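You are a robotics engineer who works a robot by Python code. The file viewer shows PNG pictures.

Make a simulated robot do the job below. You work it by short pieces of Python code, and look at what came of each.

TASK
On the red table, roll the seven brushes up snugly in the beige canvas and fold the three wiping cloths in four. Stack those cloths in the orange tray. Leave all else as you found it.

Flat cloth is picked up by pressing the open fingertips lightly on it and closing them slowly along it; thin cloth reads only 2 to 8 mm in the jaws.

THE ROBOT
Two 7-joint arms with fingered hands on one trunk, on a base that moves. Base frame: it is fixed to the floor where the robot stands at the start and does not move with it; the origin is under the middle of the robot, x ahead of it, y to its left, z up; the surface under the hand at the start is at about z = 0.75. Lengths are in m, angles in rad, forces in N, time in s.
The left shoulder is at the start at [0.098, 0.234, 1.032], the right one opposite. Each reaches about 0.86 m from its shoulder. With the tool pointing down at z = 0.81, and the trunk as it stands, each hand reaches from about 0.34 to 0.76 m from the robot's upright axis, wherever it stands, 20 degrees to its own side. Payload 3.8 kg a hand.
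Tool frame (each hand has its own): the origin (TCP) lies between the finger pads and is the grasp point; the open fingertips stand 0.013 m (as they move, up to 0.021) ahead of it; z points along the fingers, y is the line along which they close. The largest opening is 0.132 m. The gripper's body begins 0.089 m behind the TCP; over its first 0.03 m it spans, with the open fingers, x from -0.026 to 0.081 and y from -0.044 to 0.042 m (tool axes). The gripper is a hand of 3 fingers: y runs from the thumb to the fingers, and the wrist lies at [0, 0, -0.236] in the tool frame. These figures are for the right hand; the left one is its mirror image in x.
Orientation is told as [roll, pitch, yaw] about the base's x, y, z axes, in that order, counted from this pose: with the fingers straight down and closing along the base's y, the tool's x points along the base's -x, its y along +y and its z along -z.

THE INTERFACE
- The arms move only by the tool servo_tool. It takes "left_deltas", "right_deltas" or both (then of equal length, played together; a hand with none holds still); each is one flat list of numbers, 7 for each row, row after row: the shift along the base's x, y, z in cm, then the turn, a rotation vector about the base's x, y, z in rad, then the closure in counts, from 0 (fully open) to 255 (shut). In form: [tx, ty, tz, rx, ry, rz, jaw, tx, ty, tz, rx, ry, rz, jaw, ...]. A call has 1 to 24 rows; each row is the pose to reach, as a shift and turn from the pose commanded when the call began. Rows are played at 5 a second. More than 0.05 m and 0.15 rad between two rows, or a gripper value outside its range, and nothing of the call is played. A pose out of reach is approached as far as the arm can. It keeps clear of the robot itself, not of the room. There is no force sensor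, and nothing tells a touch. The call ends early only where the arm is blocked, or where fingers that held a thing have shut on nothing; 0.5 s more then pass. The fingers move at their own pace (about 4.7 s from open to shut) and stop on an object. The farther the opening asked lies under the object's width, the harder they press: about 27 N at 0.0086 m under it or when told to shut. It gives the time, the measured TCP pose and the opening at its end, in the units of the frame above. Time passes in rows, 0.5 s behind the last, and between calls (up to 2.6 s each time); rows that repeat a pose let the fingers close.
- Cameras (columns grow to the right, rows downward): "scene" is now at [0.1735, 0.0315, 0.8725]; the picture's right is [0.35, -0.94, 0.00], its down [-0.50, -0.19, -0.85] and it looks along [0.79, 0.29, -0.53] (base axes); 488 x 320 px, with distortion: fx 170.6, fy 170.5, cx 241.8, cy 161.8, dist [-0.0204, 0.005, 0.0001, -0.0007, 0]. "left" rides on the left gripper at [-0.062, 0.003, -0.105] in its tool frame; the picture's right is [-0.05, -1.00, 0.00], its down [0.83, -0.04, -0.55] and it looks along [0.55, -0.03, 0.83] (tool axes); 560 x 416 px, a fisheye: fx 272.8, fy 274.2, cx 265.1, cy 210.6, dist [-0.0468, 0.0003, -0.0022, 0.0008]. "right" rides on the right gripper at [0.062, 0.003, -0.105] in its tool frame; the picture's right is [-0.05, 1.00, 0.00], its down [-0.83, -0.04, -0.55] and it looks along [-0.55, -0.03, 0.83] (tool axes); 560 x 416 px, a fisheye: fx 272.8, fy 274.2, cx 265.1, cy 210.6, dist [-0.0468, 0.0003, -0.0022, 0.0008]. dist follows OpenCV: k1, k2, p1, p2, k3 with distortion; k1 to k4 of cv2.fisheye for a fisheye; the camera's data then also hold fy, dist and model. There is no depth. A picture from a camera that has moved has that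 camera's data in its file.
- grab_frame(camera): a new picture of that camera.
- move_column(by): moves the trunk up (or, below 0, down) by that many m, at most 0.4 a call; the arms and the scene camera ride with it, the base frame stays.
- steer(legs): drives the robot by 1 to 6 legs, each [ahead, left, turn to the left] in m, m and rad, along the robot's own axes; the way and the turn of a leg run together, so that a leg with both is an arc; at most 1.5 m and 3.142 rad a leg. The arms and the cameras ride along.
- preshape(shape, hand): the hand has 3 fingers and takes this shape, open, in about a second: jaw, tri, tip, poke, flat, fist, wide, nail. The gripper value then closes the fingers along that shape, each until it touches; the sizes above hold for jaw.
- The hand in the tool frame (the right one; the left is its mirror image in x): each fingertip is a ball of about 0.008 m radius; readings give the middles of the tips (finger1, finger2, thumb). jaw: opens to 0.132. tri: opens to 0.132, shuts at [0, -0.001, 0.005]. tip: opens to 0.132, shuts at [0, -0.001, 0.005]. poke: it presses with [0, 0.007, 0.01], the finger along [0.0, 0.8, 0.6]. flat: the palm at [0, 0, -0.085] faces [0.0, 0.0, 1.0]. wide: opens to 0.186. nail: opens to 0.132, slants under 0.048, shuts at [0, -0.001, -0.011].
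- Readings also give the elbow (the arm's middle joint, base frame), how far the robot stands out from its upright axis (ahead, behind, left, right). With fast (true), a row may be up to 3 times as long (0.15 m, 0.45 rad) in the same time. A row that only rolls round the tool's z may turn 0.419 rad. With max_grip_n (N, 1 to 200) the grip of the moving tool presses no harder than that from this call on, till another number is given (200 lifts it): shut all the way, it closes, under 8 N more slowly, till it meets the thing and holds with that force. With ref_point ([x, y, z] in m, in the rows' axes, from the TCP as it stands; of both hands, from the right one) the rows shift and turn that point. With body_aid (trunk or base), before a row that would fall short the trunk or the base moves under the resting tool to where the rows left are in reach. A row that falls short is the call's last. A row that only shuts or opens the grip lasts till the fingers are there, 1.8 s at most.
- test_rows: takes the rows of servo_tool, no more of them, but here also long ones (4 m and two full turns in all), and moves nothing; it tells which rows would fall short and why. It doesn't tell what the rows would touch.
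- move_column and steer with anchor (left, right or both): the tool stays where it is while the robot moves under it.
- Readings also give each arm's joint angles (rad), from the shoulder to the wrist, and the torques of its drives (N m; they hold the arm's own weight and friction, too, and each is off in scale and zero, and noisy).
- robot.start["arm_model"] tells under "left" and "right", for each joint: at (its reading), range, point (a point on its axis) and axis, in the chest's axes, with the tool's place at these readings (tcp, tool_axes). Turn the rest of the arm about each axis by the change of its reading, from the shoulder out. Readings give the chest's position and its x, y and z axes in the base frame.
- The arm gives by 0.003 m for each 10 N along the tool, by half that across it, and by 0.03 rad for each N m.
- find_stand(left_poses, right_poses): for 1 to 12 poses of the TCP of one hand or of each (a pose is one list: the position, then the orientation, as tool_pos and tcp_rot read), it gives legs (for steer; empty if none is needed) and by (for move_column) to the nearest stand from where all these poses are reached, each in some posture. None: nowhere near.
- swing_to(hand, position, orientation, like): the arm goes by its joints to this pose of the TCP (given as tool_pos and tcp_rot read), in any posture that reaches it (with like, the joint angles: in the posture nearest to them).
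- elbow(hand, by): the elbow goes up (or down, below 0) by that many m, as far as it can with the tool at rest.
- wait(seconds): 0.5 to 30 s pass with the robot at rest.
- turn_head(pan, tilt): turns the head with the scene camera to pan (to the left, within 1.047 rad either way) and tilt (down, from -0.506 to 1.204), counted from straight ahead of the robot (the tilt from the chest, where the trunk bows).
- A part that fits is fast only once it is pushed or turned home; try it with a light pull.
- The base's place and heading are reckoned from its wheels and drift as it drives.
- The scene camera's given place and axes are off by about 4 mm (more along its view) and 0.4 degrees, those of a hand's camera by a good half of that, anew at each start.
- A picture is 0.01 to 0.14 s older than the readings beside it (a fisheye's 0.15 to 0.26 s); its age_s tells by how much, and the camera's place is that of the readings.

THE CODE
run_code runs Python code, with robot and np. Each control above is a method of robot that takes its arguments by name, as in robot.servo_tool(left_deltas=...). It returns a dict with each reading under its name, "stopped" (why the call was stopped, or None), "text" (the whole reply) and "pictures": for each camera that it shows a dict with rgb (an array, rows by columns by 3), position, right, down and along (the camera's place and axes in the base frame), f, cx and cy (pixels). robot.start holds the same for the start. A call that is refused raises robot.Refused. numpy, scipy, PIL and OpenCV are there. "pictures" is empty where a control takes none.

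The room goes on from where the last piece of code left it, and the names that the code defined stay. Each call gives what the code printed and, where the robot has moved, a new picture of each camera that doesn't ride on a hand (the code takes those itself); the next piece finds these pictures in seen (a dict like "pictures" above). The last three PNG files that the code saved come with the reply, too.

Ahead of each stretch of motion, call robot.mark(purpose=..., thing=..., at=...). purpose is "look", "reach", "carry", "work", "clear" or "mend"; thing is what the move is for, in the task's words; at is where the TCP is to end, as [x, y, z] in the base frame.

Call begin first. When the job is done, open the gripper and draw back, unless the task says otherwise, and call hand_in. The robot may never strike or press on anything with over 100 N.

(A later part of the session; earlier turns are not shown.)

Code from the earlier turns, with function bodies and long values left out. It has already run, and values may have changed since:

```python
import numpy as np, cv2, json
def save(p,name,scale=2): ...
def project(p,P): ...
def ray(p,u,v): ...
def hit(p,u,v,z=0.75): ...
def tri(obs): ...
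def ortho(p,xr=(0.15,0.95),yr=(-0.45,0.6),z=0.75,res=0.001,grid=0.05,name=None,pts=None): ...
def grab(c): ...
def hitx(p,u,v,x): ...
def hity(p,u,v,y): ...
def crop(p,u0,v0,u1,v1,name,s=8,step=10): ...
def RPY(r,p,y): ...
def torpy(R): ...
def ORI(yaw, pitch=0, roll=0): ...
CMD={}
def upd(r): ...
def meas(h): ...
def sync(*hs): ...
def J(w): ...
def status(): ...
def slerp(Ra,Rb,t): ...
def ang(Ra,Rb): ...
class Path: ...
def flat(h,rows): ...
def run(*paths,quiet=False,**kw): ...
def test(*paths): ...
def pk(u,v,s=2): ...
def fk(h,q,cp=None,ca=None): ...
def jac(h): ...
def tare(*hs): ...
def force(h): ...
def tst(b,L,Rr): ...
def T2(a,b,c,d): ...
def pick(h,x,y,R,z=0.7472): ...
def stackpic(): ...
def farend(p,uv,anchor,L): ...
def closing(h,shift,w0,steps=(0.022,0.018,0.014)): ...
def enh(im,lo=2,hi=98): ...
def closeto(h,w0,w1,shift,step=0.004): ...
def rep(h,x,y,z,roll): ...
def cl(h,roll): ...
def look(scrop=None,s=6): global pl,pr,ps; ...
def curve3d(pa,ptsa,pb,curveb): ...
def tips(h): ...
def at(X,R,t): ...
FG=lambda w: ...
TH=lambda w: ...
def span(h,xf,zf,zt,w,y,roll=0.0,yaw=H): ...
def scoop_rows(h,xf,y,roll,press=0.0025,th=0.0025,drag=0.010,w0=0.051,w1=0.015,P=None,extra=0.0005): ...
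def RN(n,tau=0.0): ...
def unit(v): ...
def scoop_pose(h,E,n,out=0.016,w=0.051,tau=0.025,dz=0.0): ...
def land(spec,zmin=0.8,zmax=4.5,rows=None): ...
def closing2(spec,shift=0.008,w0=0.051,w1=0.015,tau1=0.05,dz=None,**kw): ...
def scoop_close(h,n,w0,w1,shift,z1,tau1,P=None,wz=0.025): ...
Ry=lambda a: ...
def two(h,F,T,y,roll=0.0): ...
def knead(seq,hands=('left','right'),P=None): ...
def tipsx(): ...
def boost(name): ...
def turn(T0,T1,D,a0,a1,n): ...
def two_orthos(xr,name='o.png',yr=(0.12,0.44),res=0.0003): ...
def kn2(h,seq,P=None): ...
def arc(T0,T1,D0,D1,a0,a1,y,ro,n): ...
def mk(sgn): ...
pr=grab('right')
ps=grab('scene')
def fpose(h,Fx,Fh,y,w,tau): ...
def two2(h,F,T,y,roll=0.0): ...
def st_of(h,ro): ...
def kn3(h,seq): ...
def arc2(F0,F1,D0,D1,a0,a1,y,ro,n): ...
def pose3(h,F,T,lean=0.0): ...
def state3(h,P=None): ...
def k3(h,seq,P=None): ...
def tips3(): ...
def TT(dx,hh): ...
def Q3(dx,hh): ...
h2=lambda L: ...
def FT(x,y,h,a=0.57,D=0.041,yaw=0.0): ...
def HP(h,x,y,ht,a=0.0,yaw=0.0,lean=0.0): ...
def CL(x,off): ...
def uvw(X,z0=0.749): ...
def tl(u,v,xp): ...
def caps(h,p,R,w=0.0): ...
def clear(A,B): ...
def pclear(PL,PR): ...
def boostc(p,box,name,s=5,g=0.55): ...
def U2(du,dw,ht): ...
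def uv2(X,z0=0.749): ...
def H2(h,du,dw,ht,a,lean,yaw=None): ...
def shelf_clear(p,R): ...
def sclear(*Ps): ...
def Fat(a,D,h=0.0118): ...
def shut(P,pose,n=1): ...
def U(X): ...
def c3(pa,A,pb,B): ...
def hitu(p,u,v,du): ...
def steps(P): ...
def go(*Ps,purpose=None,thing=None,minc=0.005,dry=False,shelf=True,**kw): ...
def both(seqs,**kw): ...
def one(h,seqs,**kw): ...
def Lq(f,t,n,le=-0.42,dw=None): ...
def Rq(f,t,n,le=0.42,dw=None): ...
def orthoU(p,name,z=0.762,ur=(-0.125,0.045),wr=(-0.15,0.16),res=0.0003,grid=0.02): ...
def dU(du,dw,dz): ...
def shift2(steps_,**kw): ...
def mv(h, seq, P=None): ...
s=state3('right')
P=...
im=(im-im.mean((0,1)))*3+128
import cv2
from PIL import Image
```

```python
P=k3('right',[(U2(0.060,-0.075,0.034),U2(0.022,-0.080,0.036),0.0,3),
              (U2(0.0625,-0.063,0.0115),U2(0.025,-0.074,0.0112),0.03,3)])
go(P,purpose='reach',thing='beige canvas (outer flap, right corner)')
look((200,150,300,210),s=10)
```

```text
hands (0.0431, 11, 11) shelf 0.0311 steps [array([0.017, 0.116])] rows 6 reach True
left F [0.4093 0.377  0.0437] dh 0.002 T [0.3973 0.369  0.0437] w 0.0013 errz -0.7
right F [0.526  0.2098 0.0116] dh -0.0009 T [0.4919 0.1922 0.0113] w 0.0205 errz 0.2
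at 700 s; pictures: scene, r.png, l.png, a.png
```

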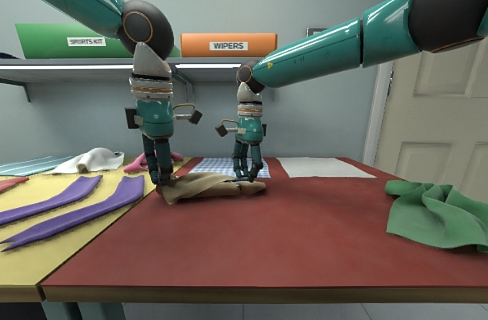

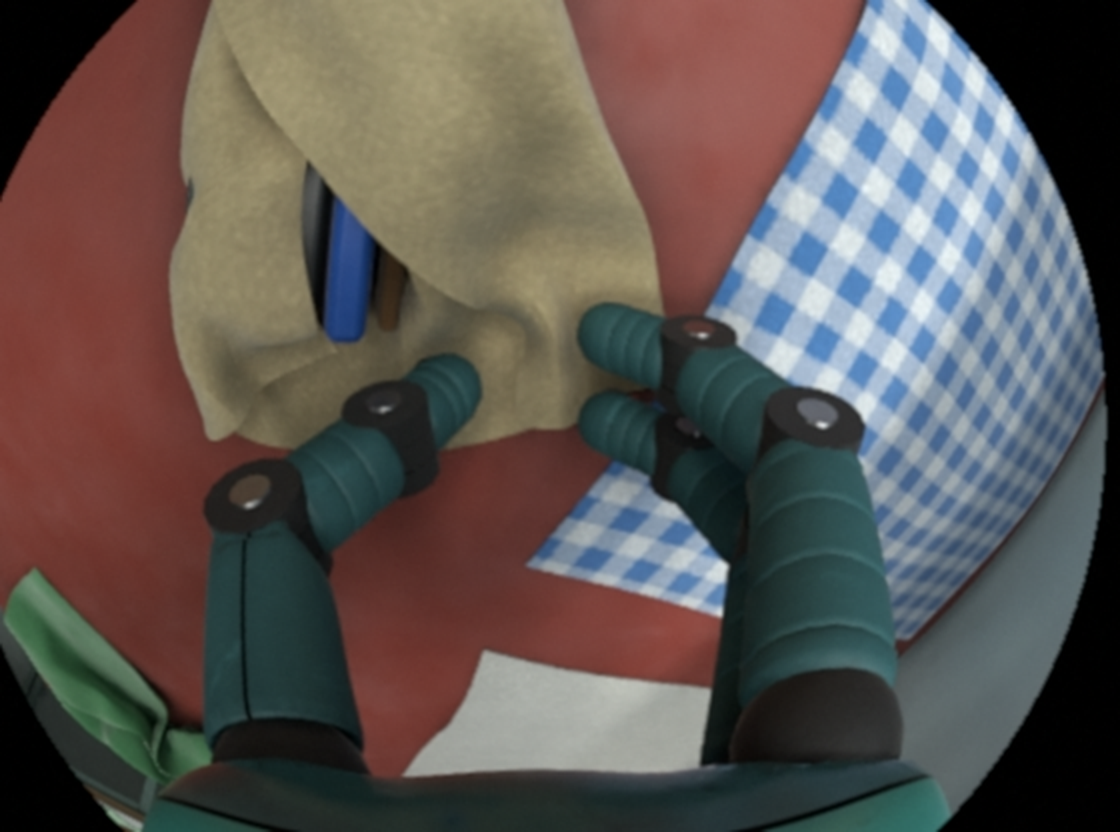

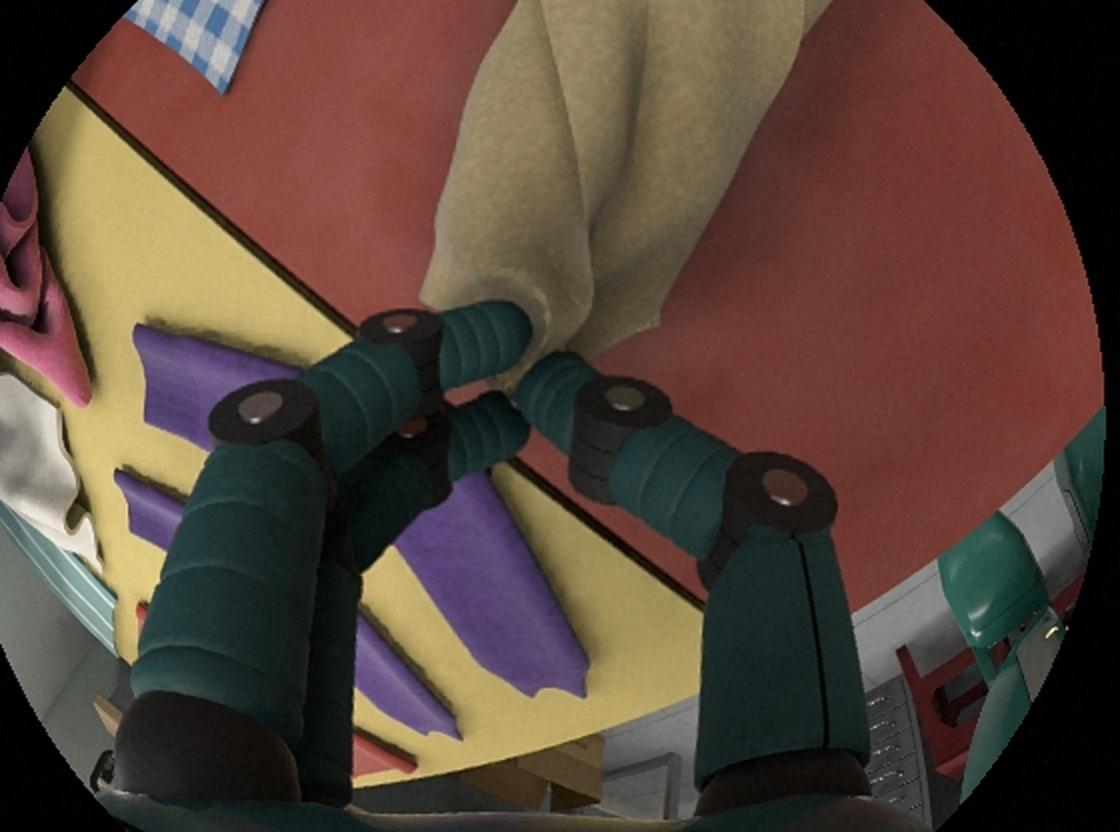

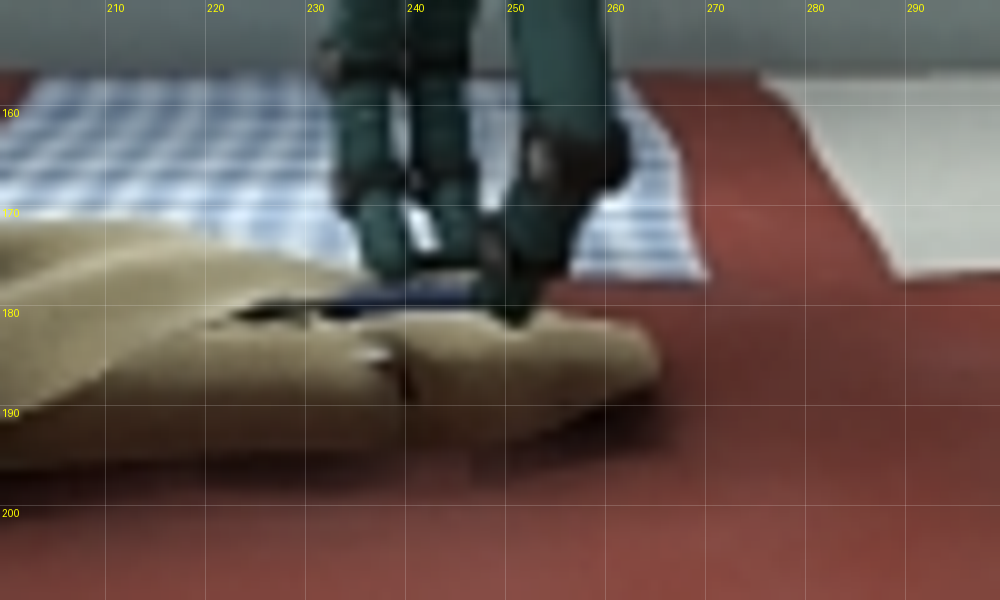

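```python
Fq,Tq=U2(0.0585,-0.064,0.0112),U2(0.042,-0.069,0.0105)
P=k3('right',[(Fq,Tq,0.03,4)])
shut(P,pose3('right',Fq,Tq,0.03),2); P.hold(2)
go(P,purpose='reach',thing='beige canvas (outer flap, right corner)',max_grip_n=20)
look((200,150,300,210),s=10)
crop(pr,170,100,370,250,'b.png',s=5,step=20)
```

```text
hands (0.0427, 11, 11) shelf 0.0492 steps [array([0.002, 0.035])] rows 8 reach True
left F [0.4091 0.377  0.0437] dh 0.002 T [0.3971 0.369  0.0437] w 0.0013 errz -0.7
right F [0.518  0.2062 0.0141] dh -0.0015 T [0.5158 0.2046 0.0165] w 0.0 errz 0.7
at 702 s; pictures: scene, l.png, a.png, b.png
```

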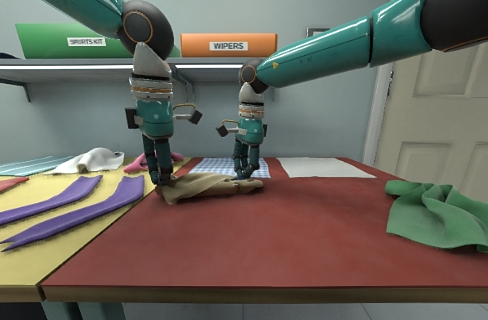

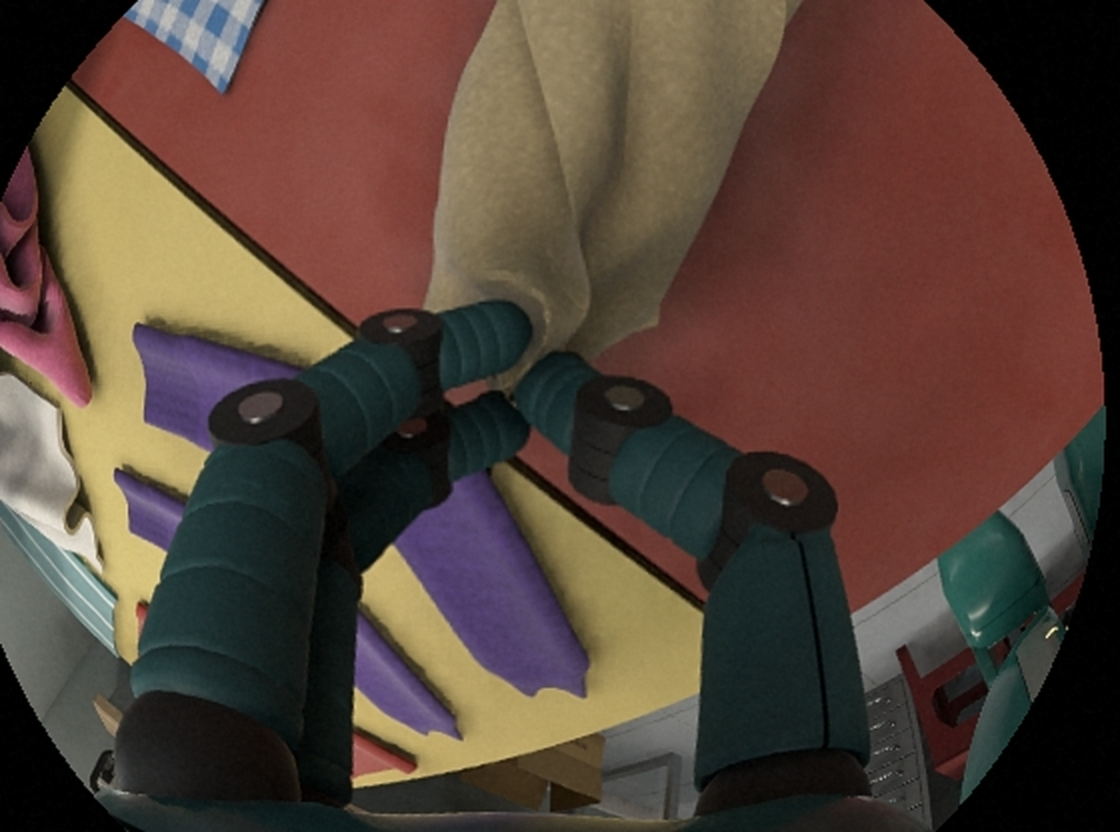

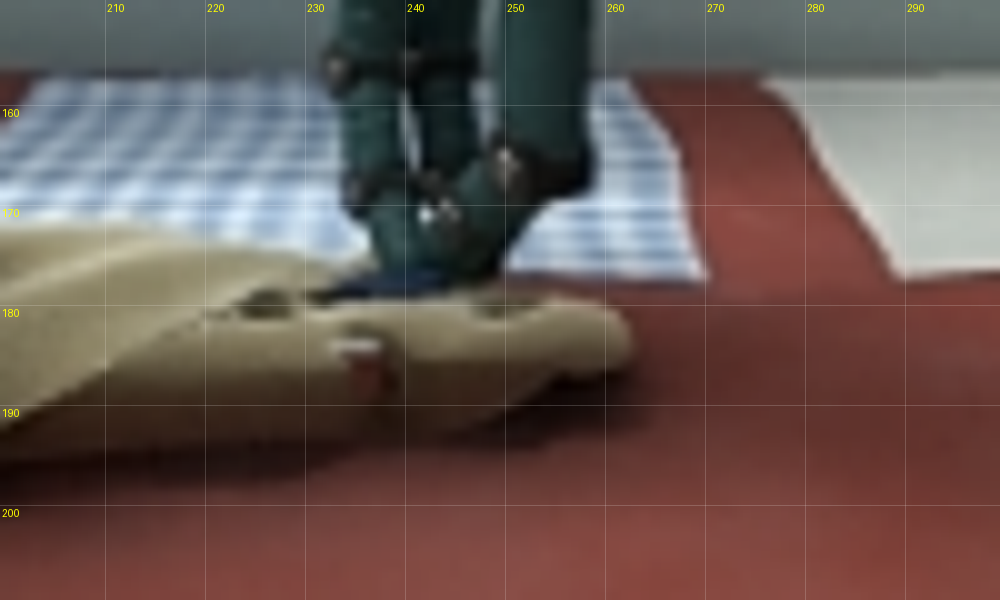

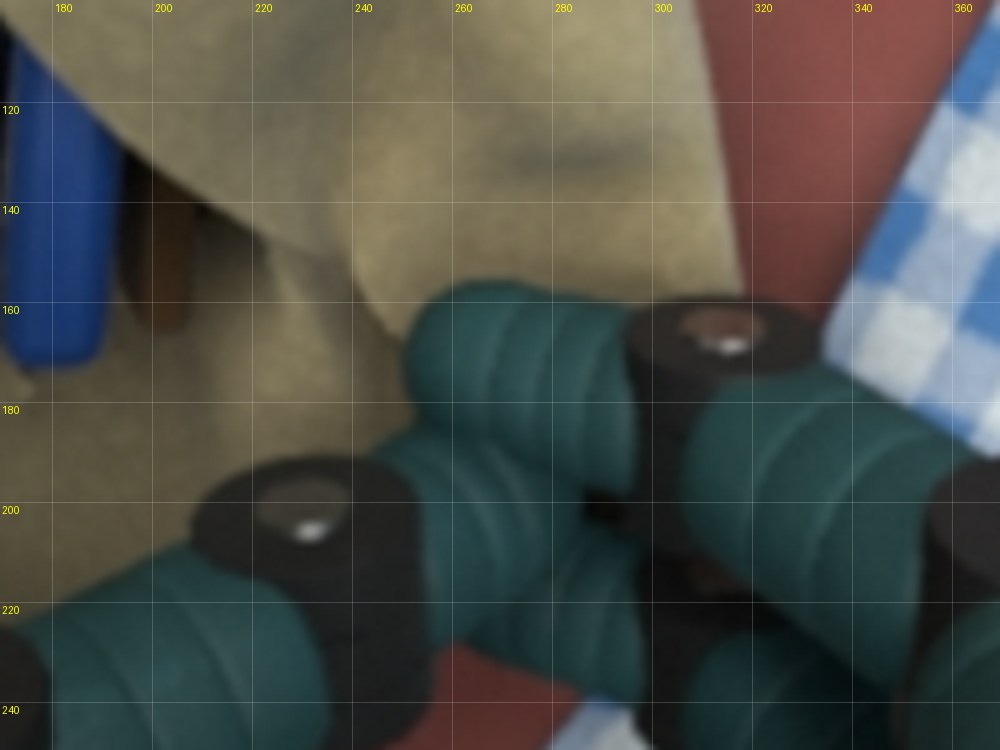

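```python
P=mv('right',[(-0.002,-0.002,0.014,2)])
go(P,purpose='work',thing='beige canvas (outer flap, right corner)')
look((200,150,300,210),s=10)
Image.open('r.png').save('l.png')
```

```text
hands (0.0397, 11, 11) shelf 0.0551 steps [array([0.007, 0.   ])] rows 2 reach True
left F [0.4092 0.377  0.0437] dh 0.002 T [0.3972 0.369  0.0437] w 0.0013 errz -0.7
right F [0.5156 0.2028 0.0263] dh 0.0008 T [0.5165 0.2035 0.03  ] w 0.0 errz -0.2
at 703 s; pictures: scene, r.png, a.png, l.png
```

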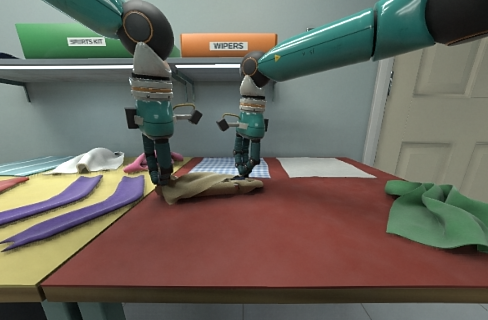

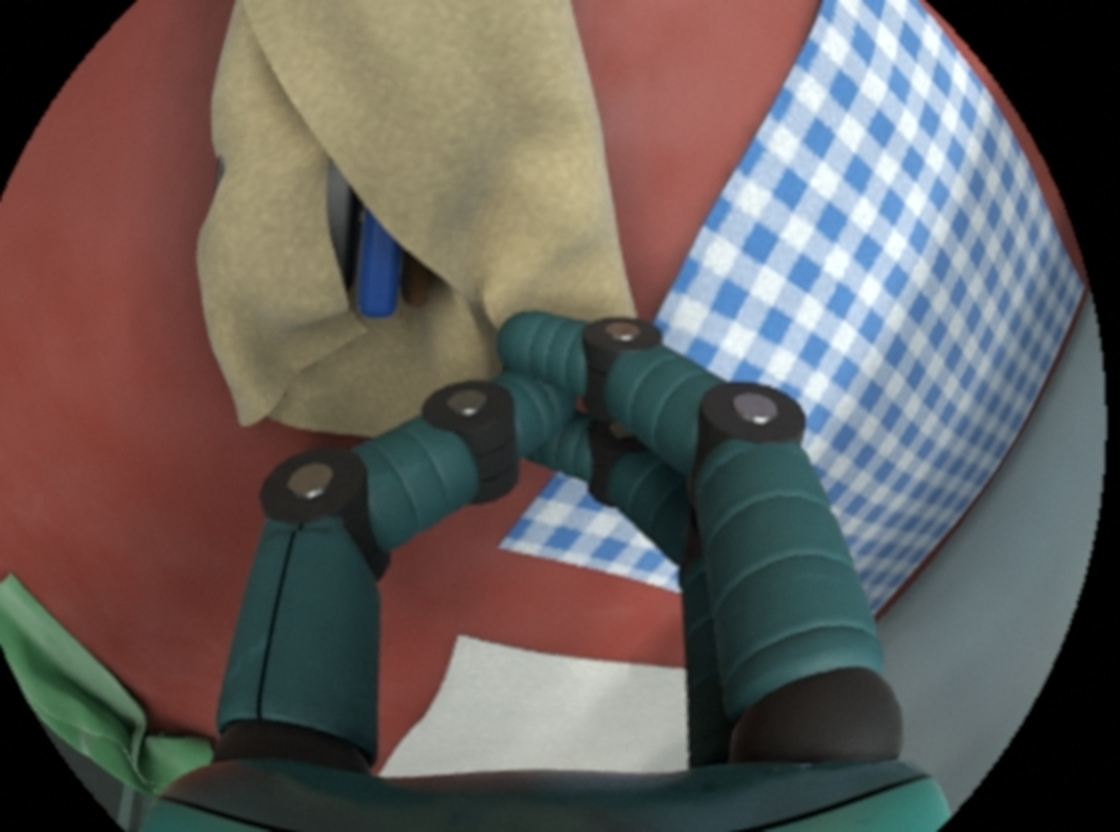

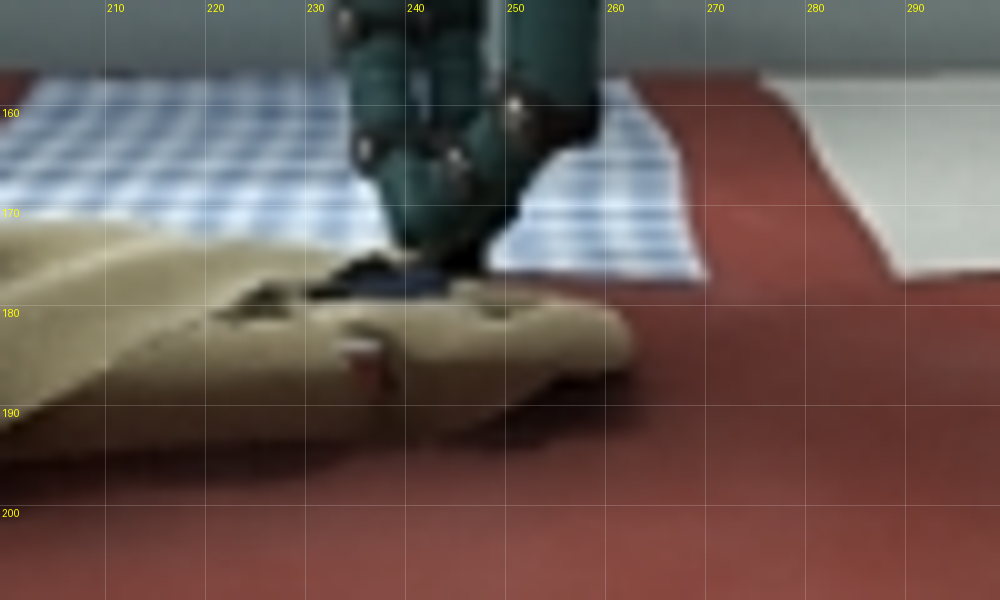

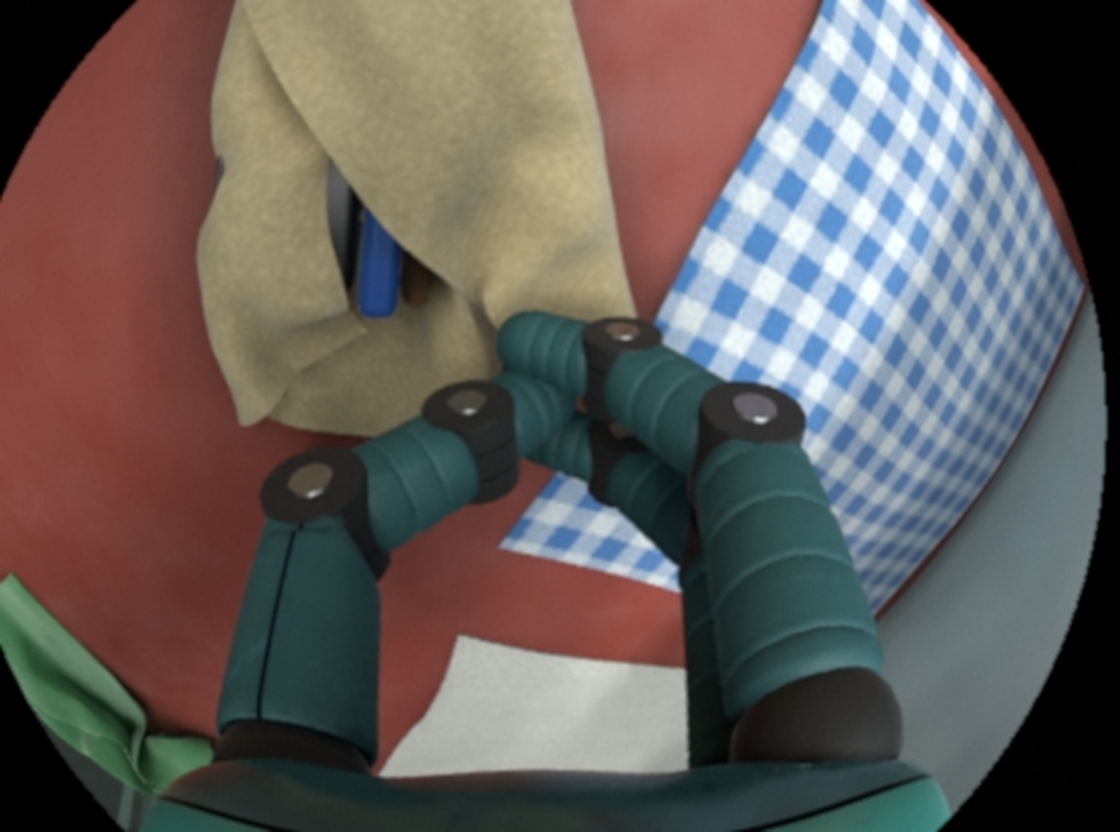

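```python
P=mv('right',[(-0.016,-0.008,0.020,3)])
go(P,purpose='work',thing='beige canvas (outer flap, right corner)')
look((200,150,300,210),s=10)
```

```text
hands (0.0386, 11, 11) shelf 0.0577 steps [array([0.009, 0.   ])] rows 3 reach True
left F [0.4092 0.377  0.0437] dh 0.002 T [0.3972 0.369  0.0438] w 0.0013 errz -0.7
right F [0.5018 0.1918 0.0464] dh 0.0008 T [0.5026 0.1924 0.0501] w 0.0 errz -0.1
at 704 s; pictures: scene, r.png, l.png, a.png
```

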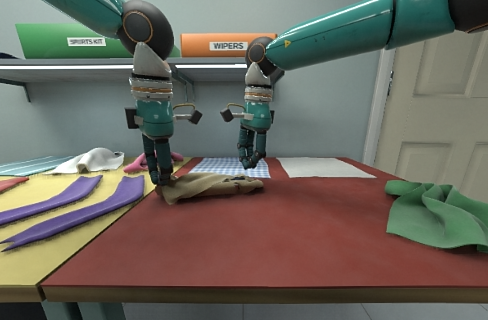

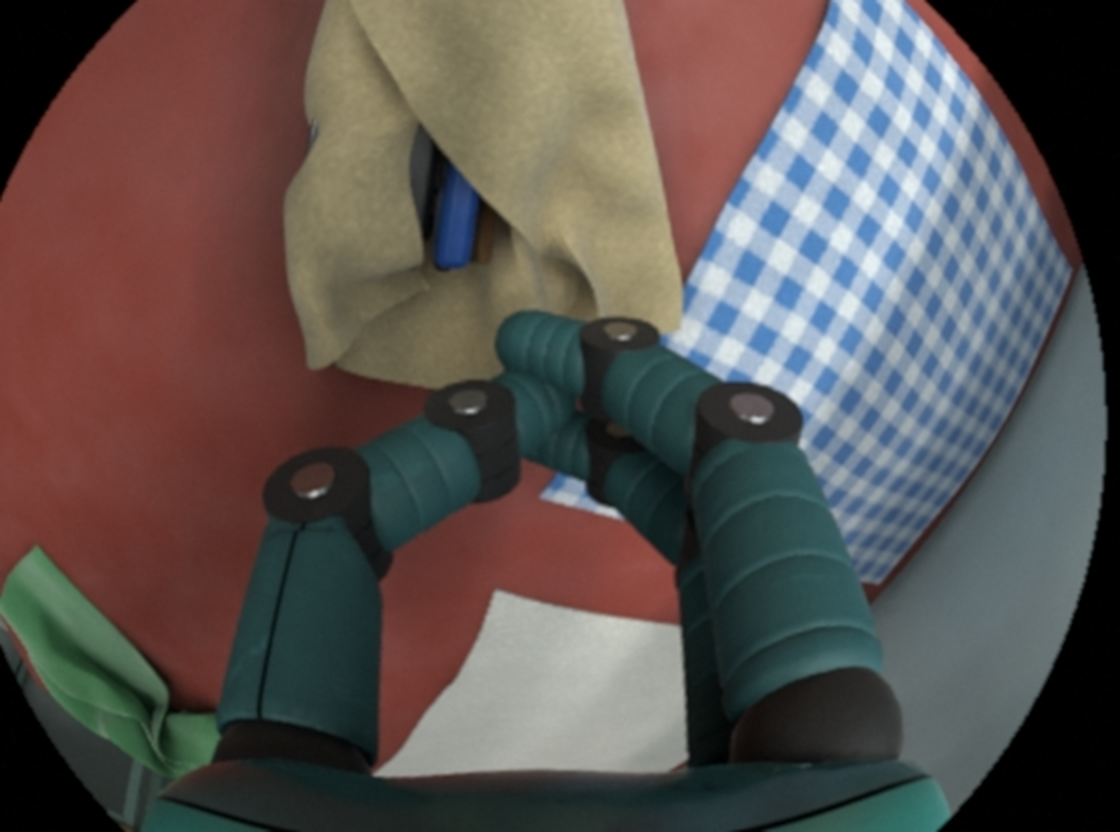

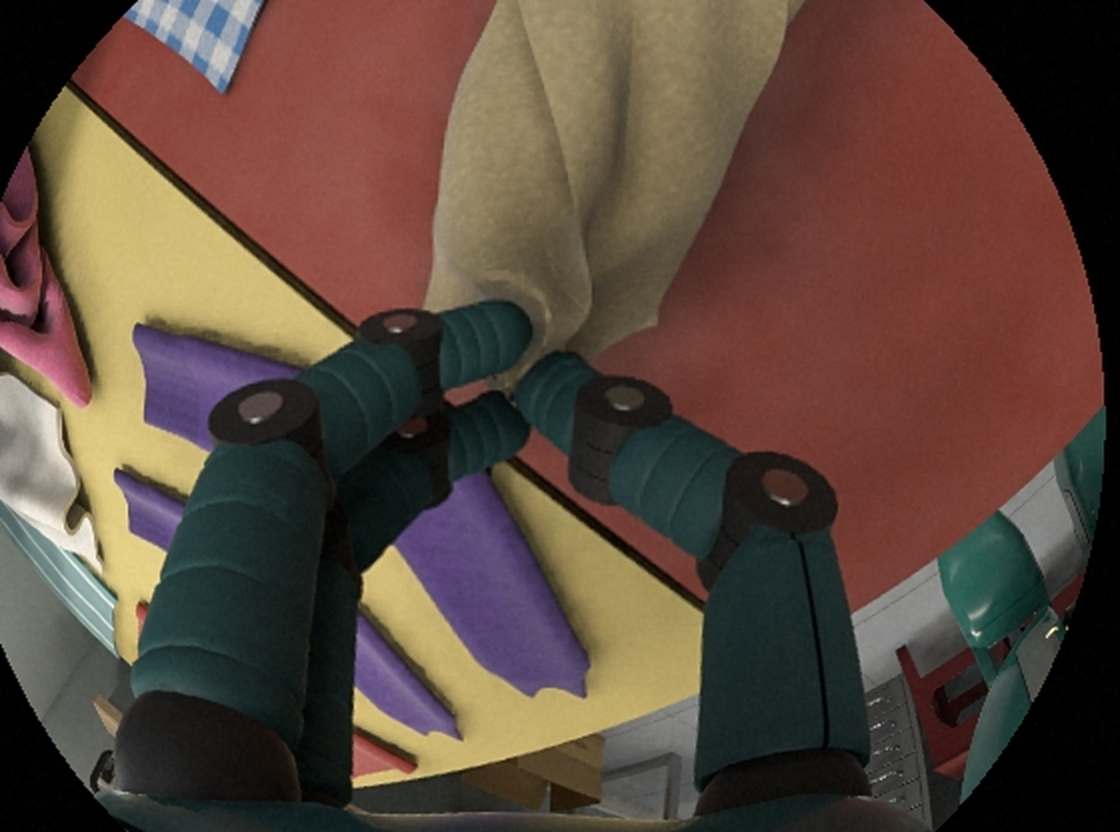

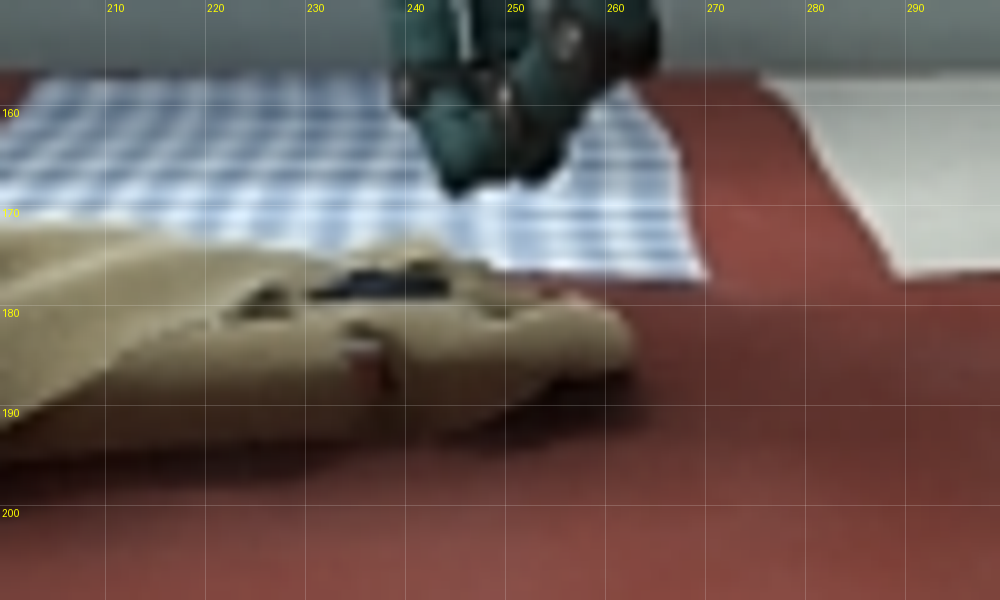

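```python
orthoU(pr,'a.png',z=0.757,ur=(-0.07,0.11),wr=(-0.12,0.04),res=0.0002)
for nm,u,v,z in [('blue end',226,134,0.773),('front brush end',241,131,0.758),('ridge',340,165,0.754),('inner corner',215,143,0.762),('fold end',157,184,0.766),('arch',285,128,0.768),('lip low',298,155,0.757)]:
    print(nm,uv2(hit(pr,u,v,z)), hit(pr,u,v,z).round(3))
print([uv2(t) for t in tips('right')])
```

```text
blue end [ 0.0109 -0.0594  0.024 ] [0.477 0.203 0.773]
front brush end [ 0.0194 -0.0602  0.009 ] [0.485 0.204 0.758]
ridge [ 0.0865 -0.069   0.005 ] [0.553 0.208 0.754]
inner corner [ 0.0063 -0.0685  0.013 ] [0.474 0.193 0.762]
fold end [-0.0237 -0.0969  0.017 ] [0.45  0.159 0.766]
arch [ 0.0409 -0.0512  0.019 ] [0.504 0.216 0.768]
lip low [ 0.0559 -0.0679  0.008 ] [0.522 0.203 0.757]
[array([ 0.0294, -0.0639,  0.0483]), array([ 0.0378, -0.0862,  0.0475]), array([ 0.0345, -0.0745,  0.0516])]
at 704 s; pictures: a.png
```

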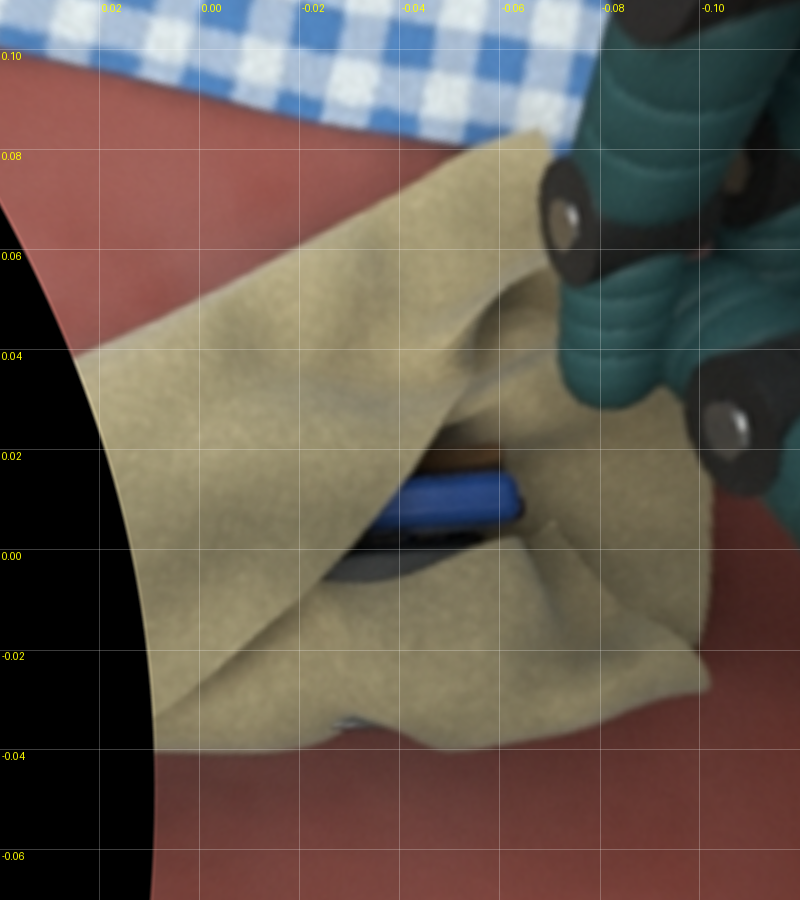

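```python
P=k3('right',[(U2(0.064,-0.066,0.036),U2(0.034,-0.074,0.037),0.03,4),
              (U2(0.0725,-0.058,0.020),U2(0.036,-0.069,0.019),0.03,2),
              (U2(0.0725,-0.058,0.0100),U2(0.036,-0.069,0.0085),0.03,2),
              (U2(0.0570,-0.0635,0.0100),U2(0.036,-0.069,0.0085),0.03,4)])
go(P,purpose='mend',thing='beige canvas (outer flap, right corner)',max_grip_n=20)
look((200,150,300,210),s=10)
crop(pr,170,100,370,250,'l.png',s=5,step=20)
```

```text
hands (0.0397, 11, 11) shelf 0.0277 steps [array([0.009, 0.044])] rows 12 reach True
left F [0.4092 0.377  0.0437] dh 0.002 T [0.3972 0.369  0.0437] w 0.0013 errz -0.7
right F [0.518  0.2068 0.0126] dh 0.0004 T [0.5087 0.2023 0.0142] w 0.0068 errz 0.2
at 707 s; pictures: scene, r.png, a.png, l.png
```

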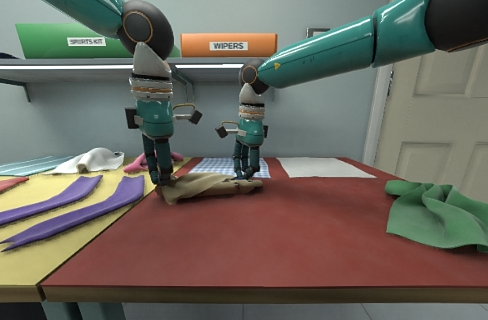

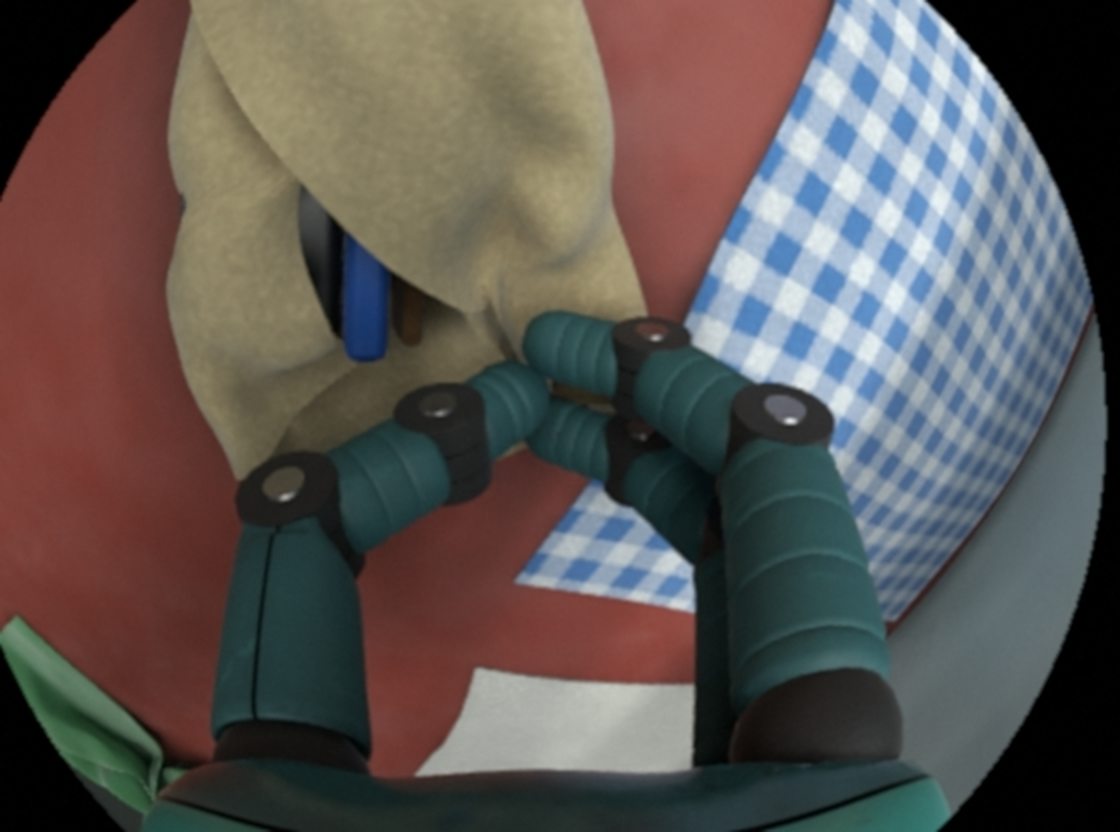

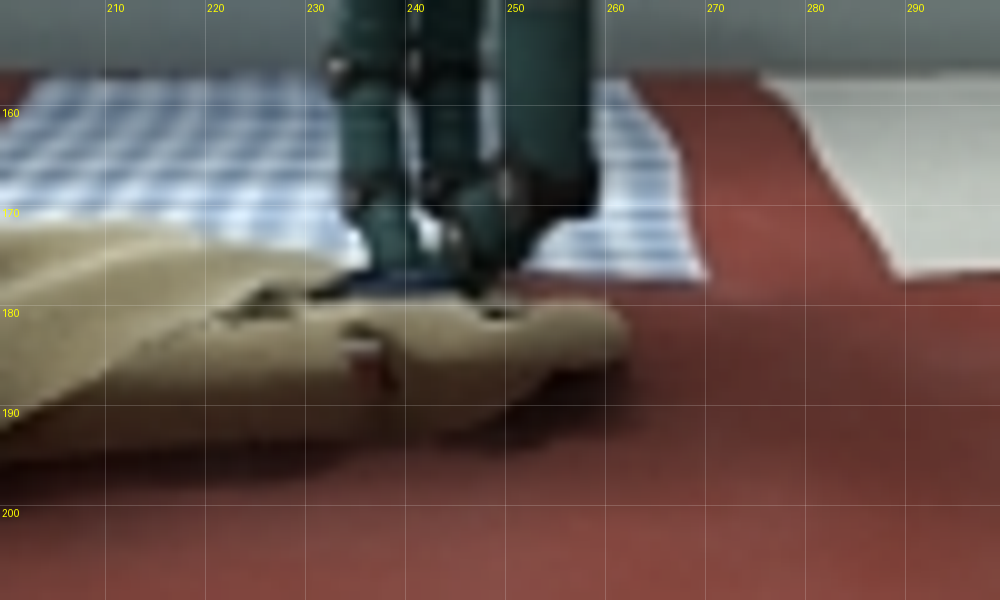

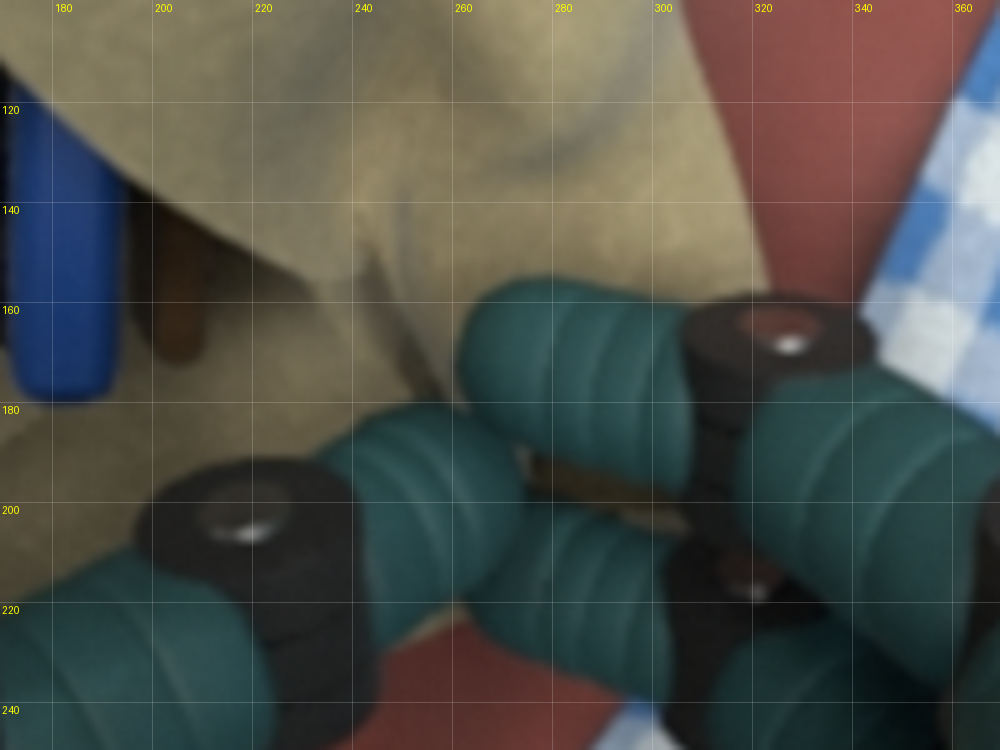

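```python
P=Path('right'); p0=CMD['right'][0].copy()
P.to(p0+[0,0,-0.003],j=255,n=1); P.hold(3)
go(P,purpose='mend',thing='beige canvas (outer flap, right corner)',max_grip_n=20)
look((200,150,300,210),s=10)
crop(pr,170,100,370,250,'l.png',s=5,step=20)
```

```text
hands (0.0422, 11, 11) shelf 0.0676 steps [array([0.003, 0.   ])] rows 4 reach True
left F [0.4092 0.377  0.0437] dh 0.002 T [0.3972 0.369  0.0437] w 0.0013 errz -0.7
right F [0.5177 0.2064 0.0091] dh 0.0005 T [0.5076 0.2021 0.0108] w 0.0034 errz 0.9
at 708 s; pictures: scene, r.png, a.png, l.png
```

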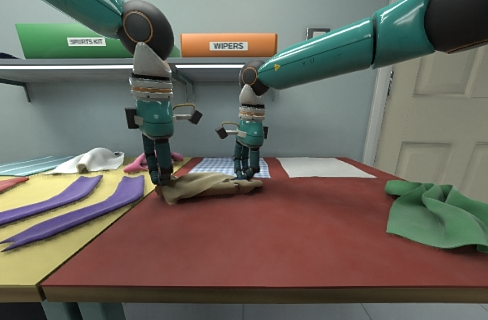

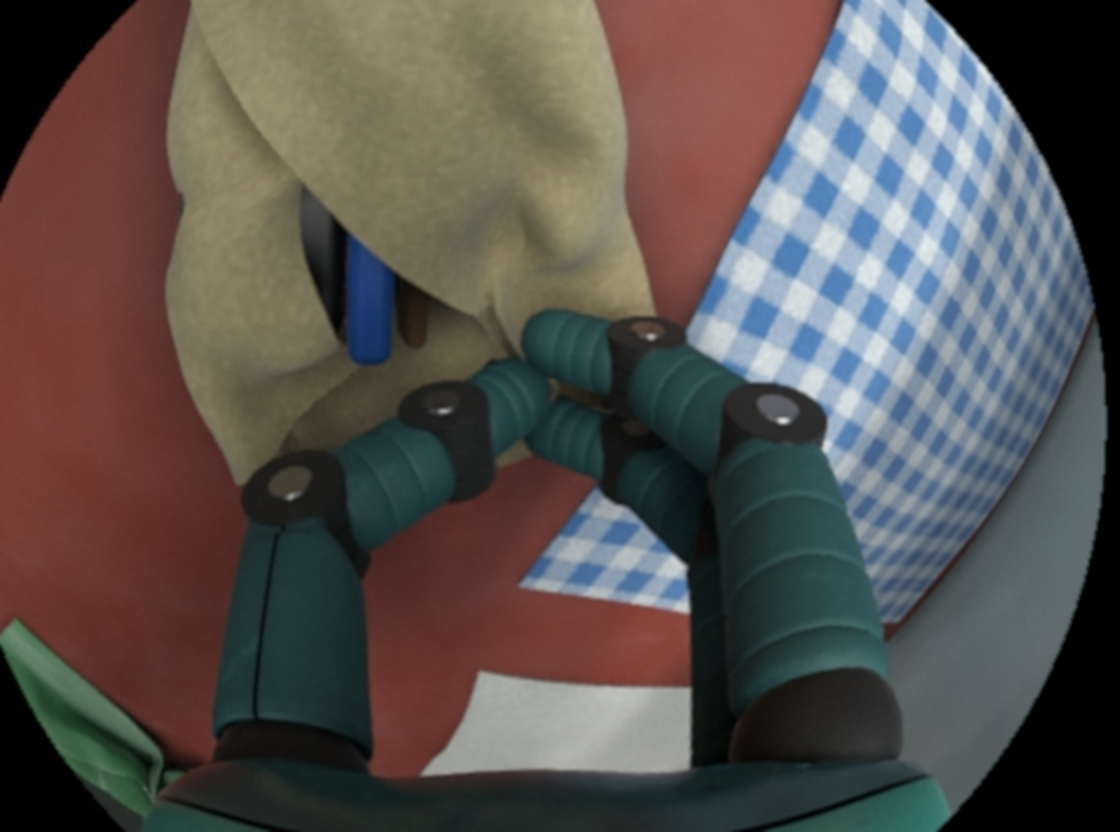

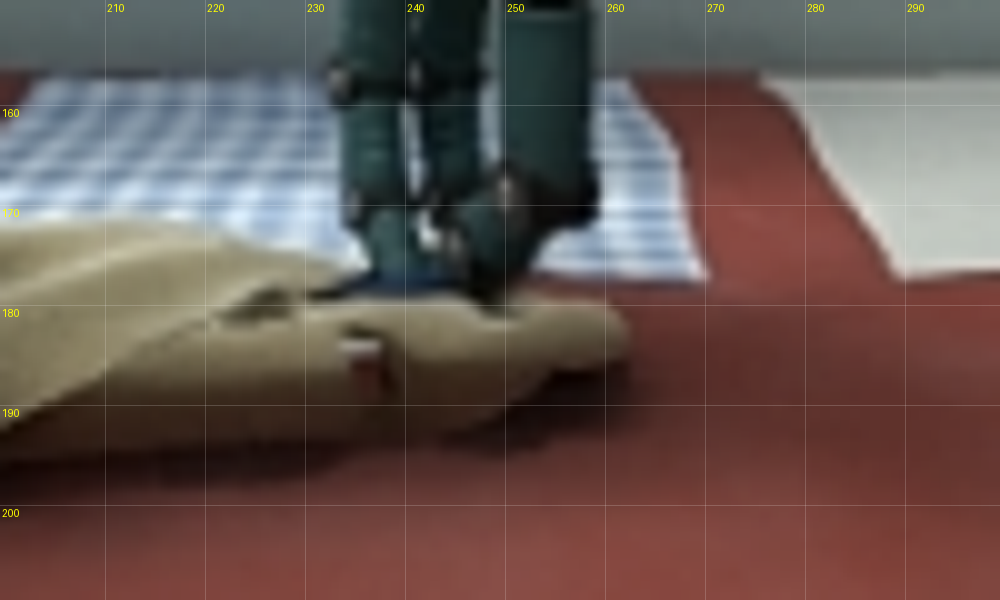

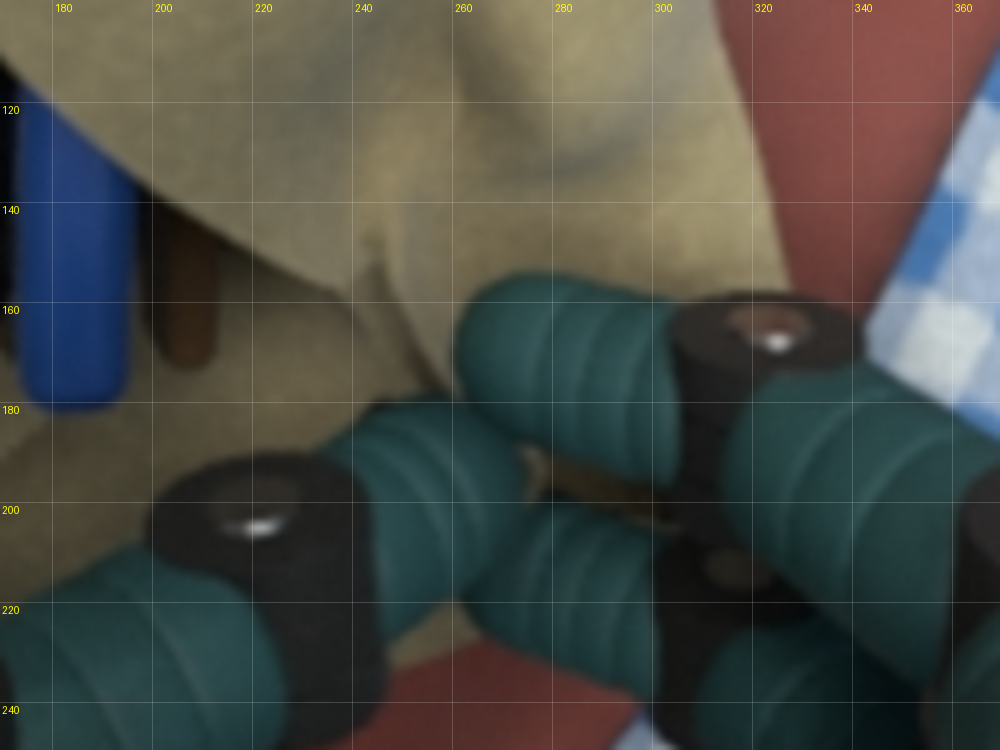

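```python
P=mv('right',[(-0.002,-0.002,0.012,2),(-0.010,-0.008,0.028,2)])
go(P,purpose='work',thing='beige canvas (outer flap, right corner)')
look((200,150,300,210),s=10)
crop(pr,130,60,370,250,'l.png',s=4,step=20)
```

```text
hands (0.038, 11, 11) shelf 0.0639 steps [array([0.009, 0.   ])] rows 4 reach True
left F [0.4092 0.377  0.0437] dh 0.002 T [0.3972 0.369  0.0437] w 0.0013 errz -0.7
right F [0.5098 0.1962 0.0364] dh 0.0008 T [0.4998 0.1922 0.038 ] w 0.0032 errz 0.1
at 709 s; pictures: scene, r.png, a.png, l.png
```

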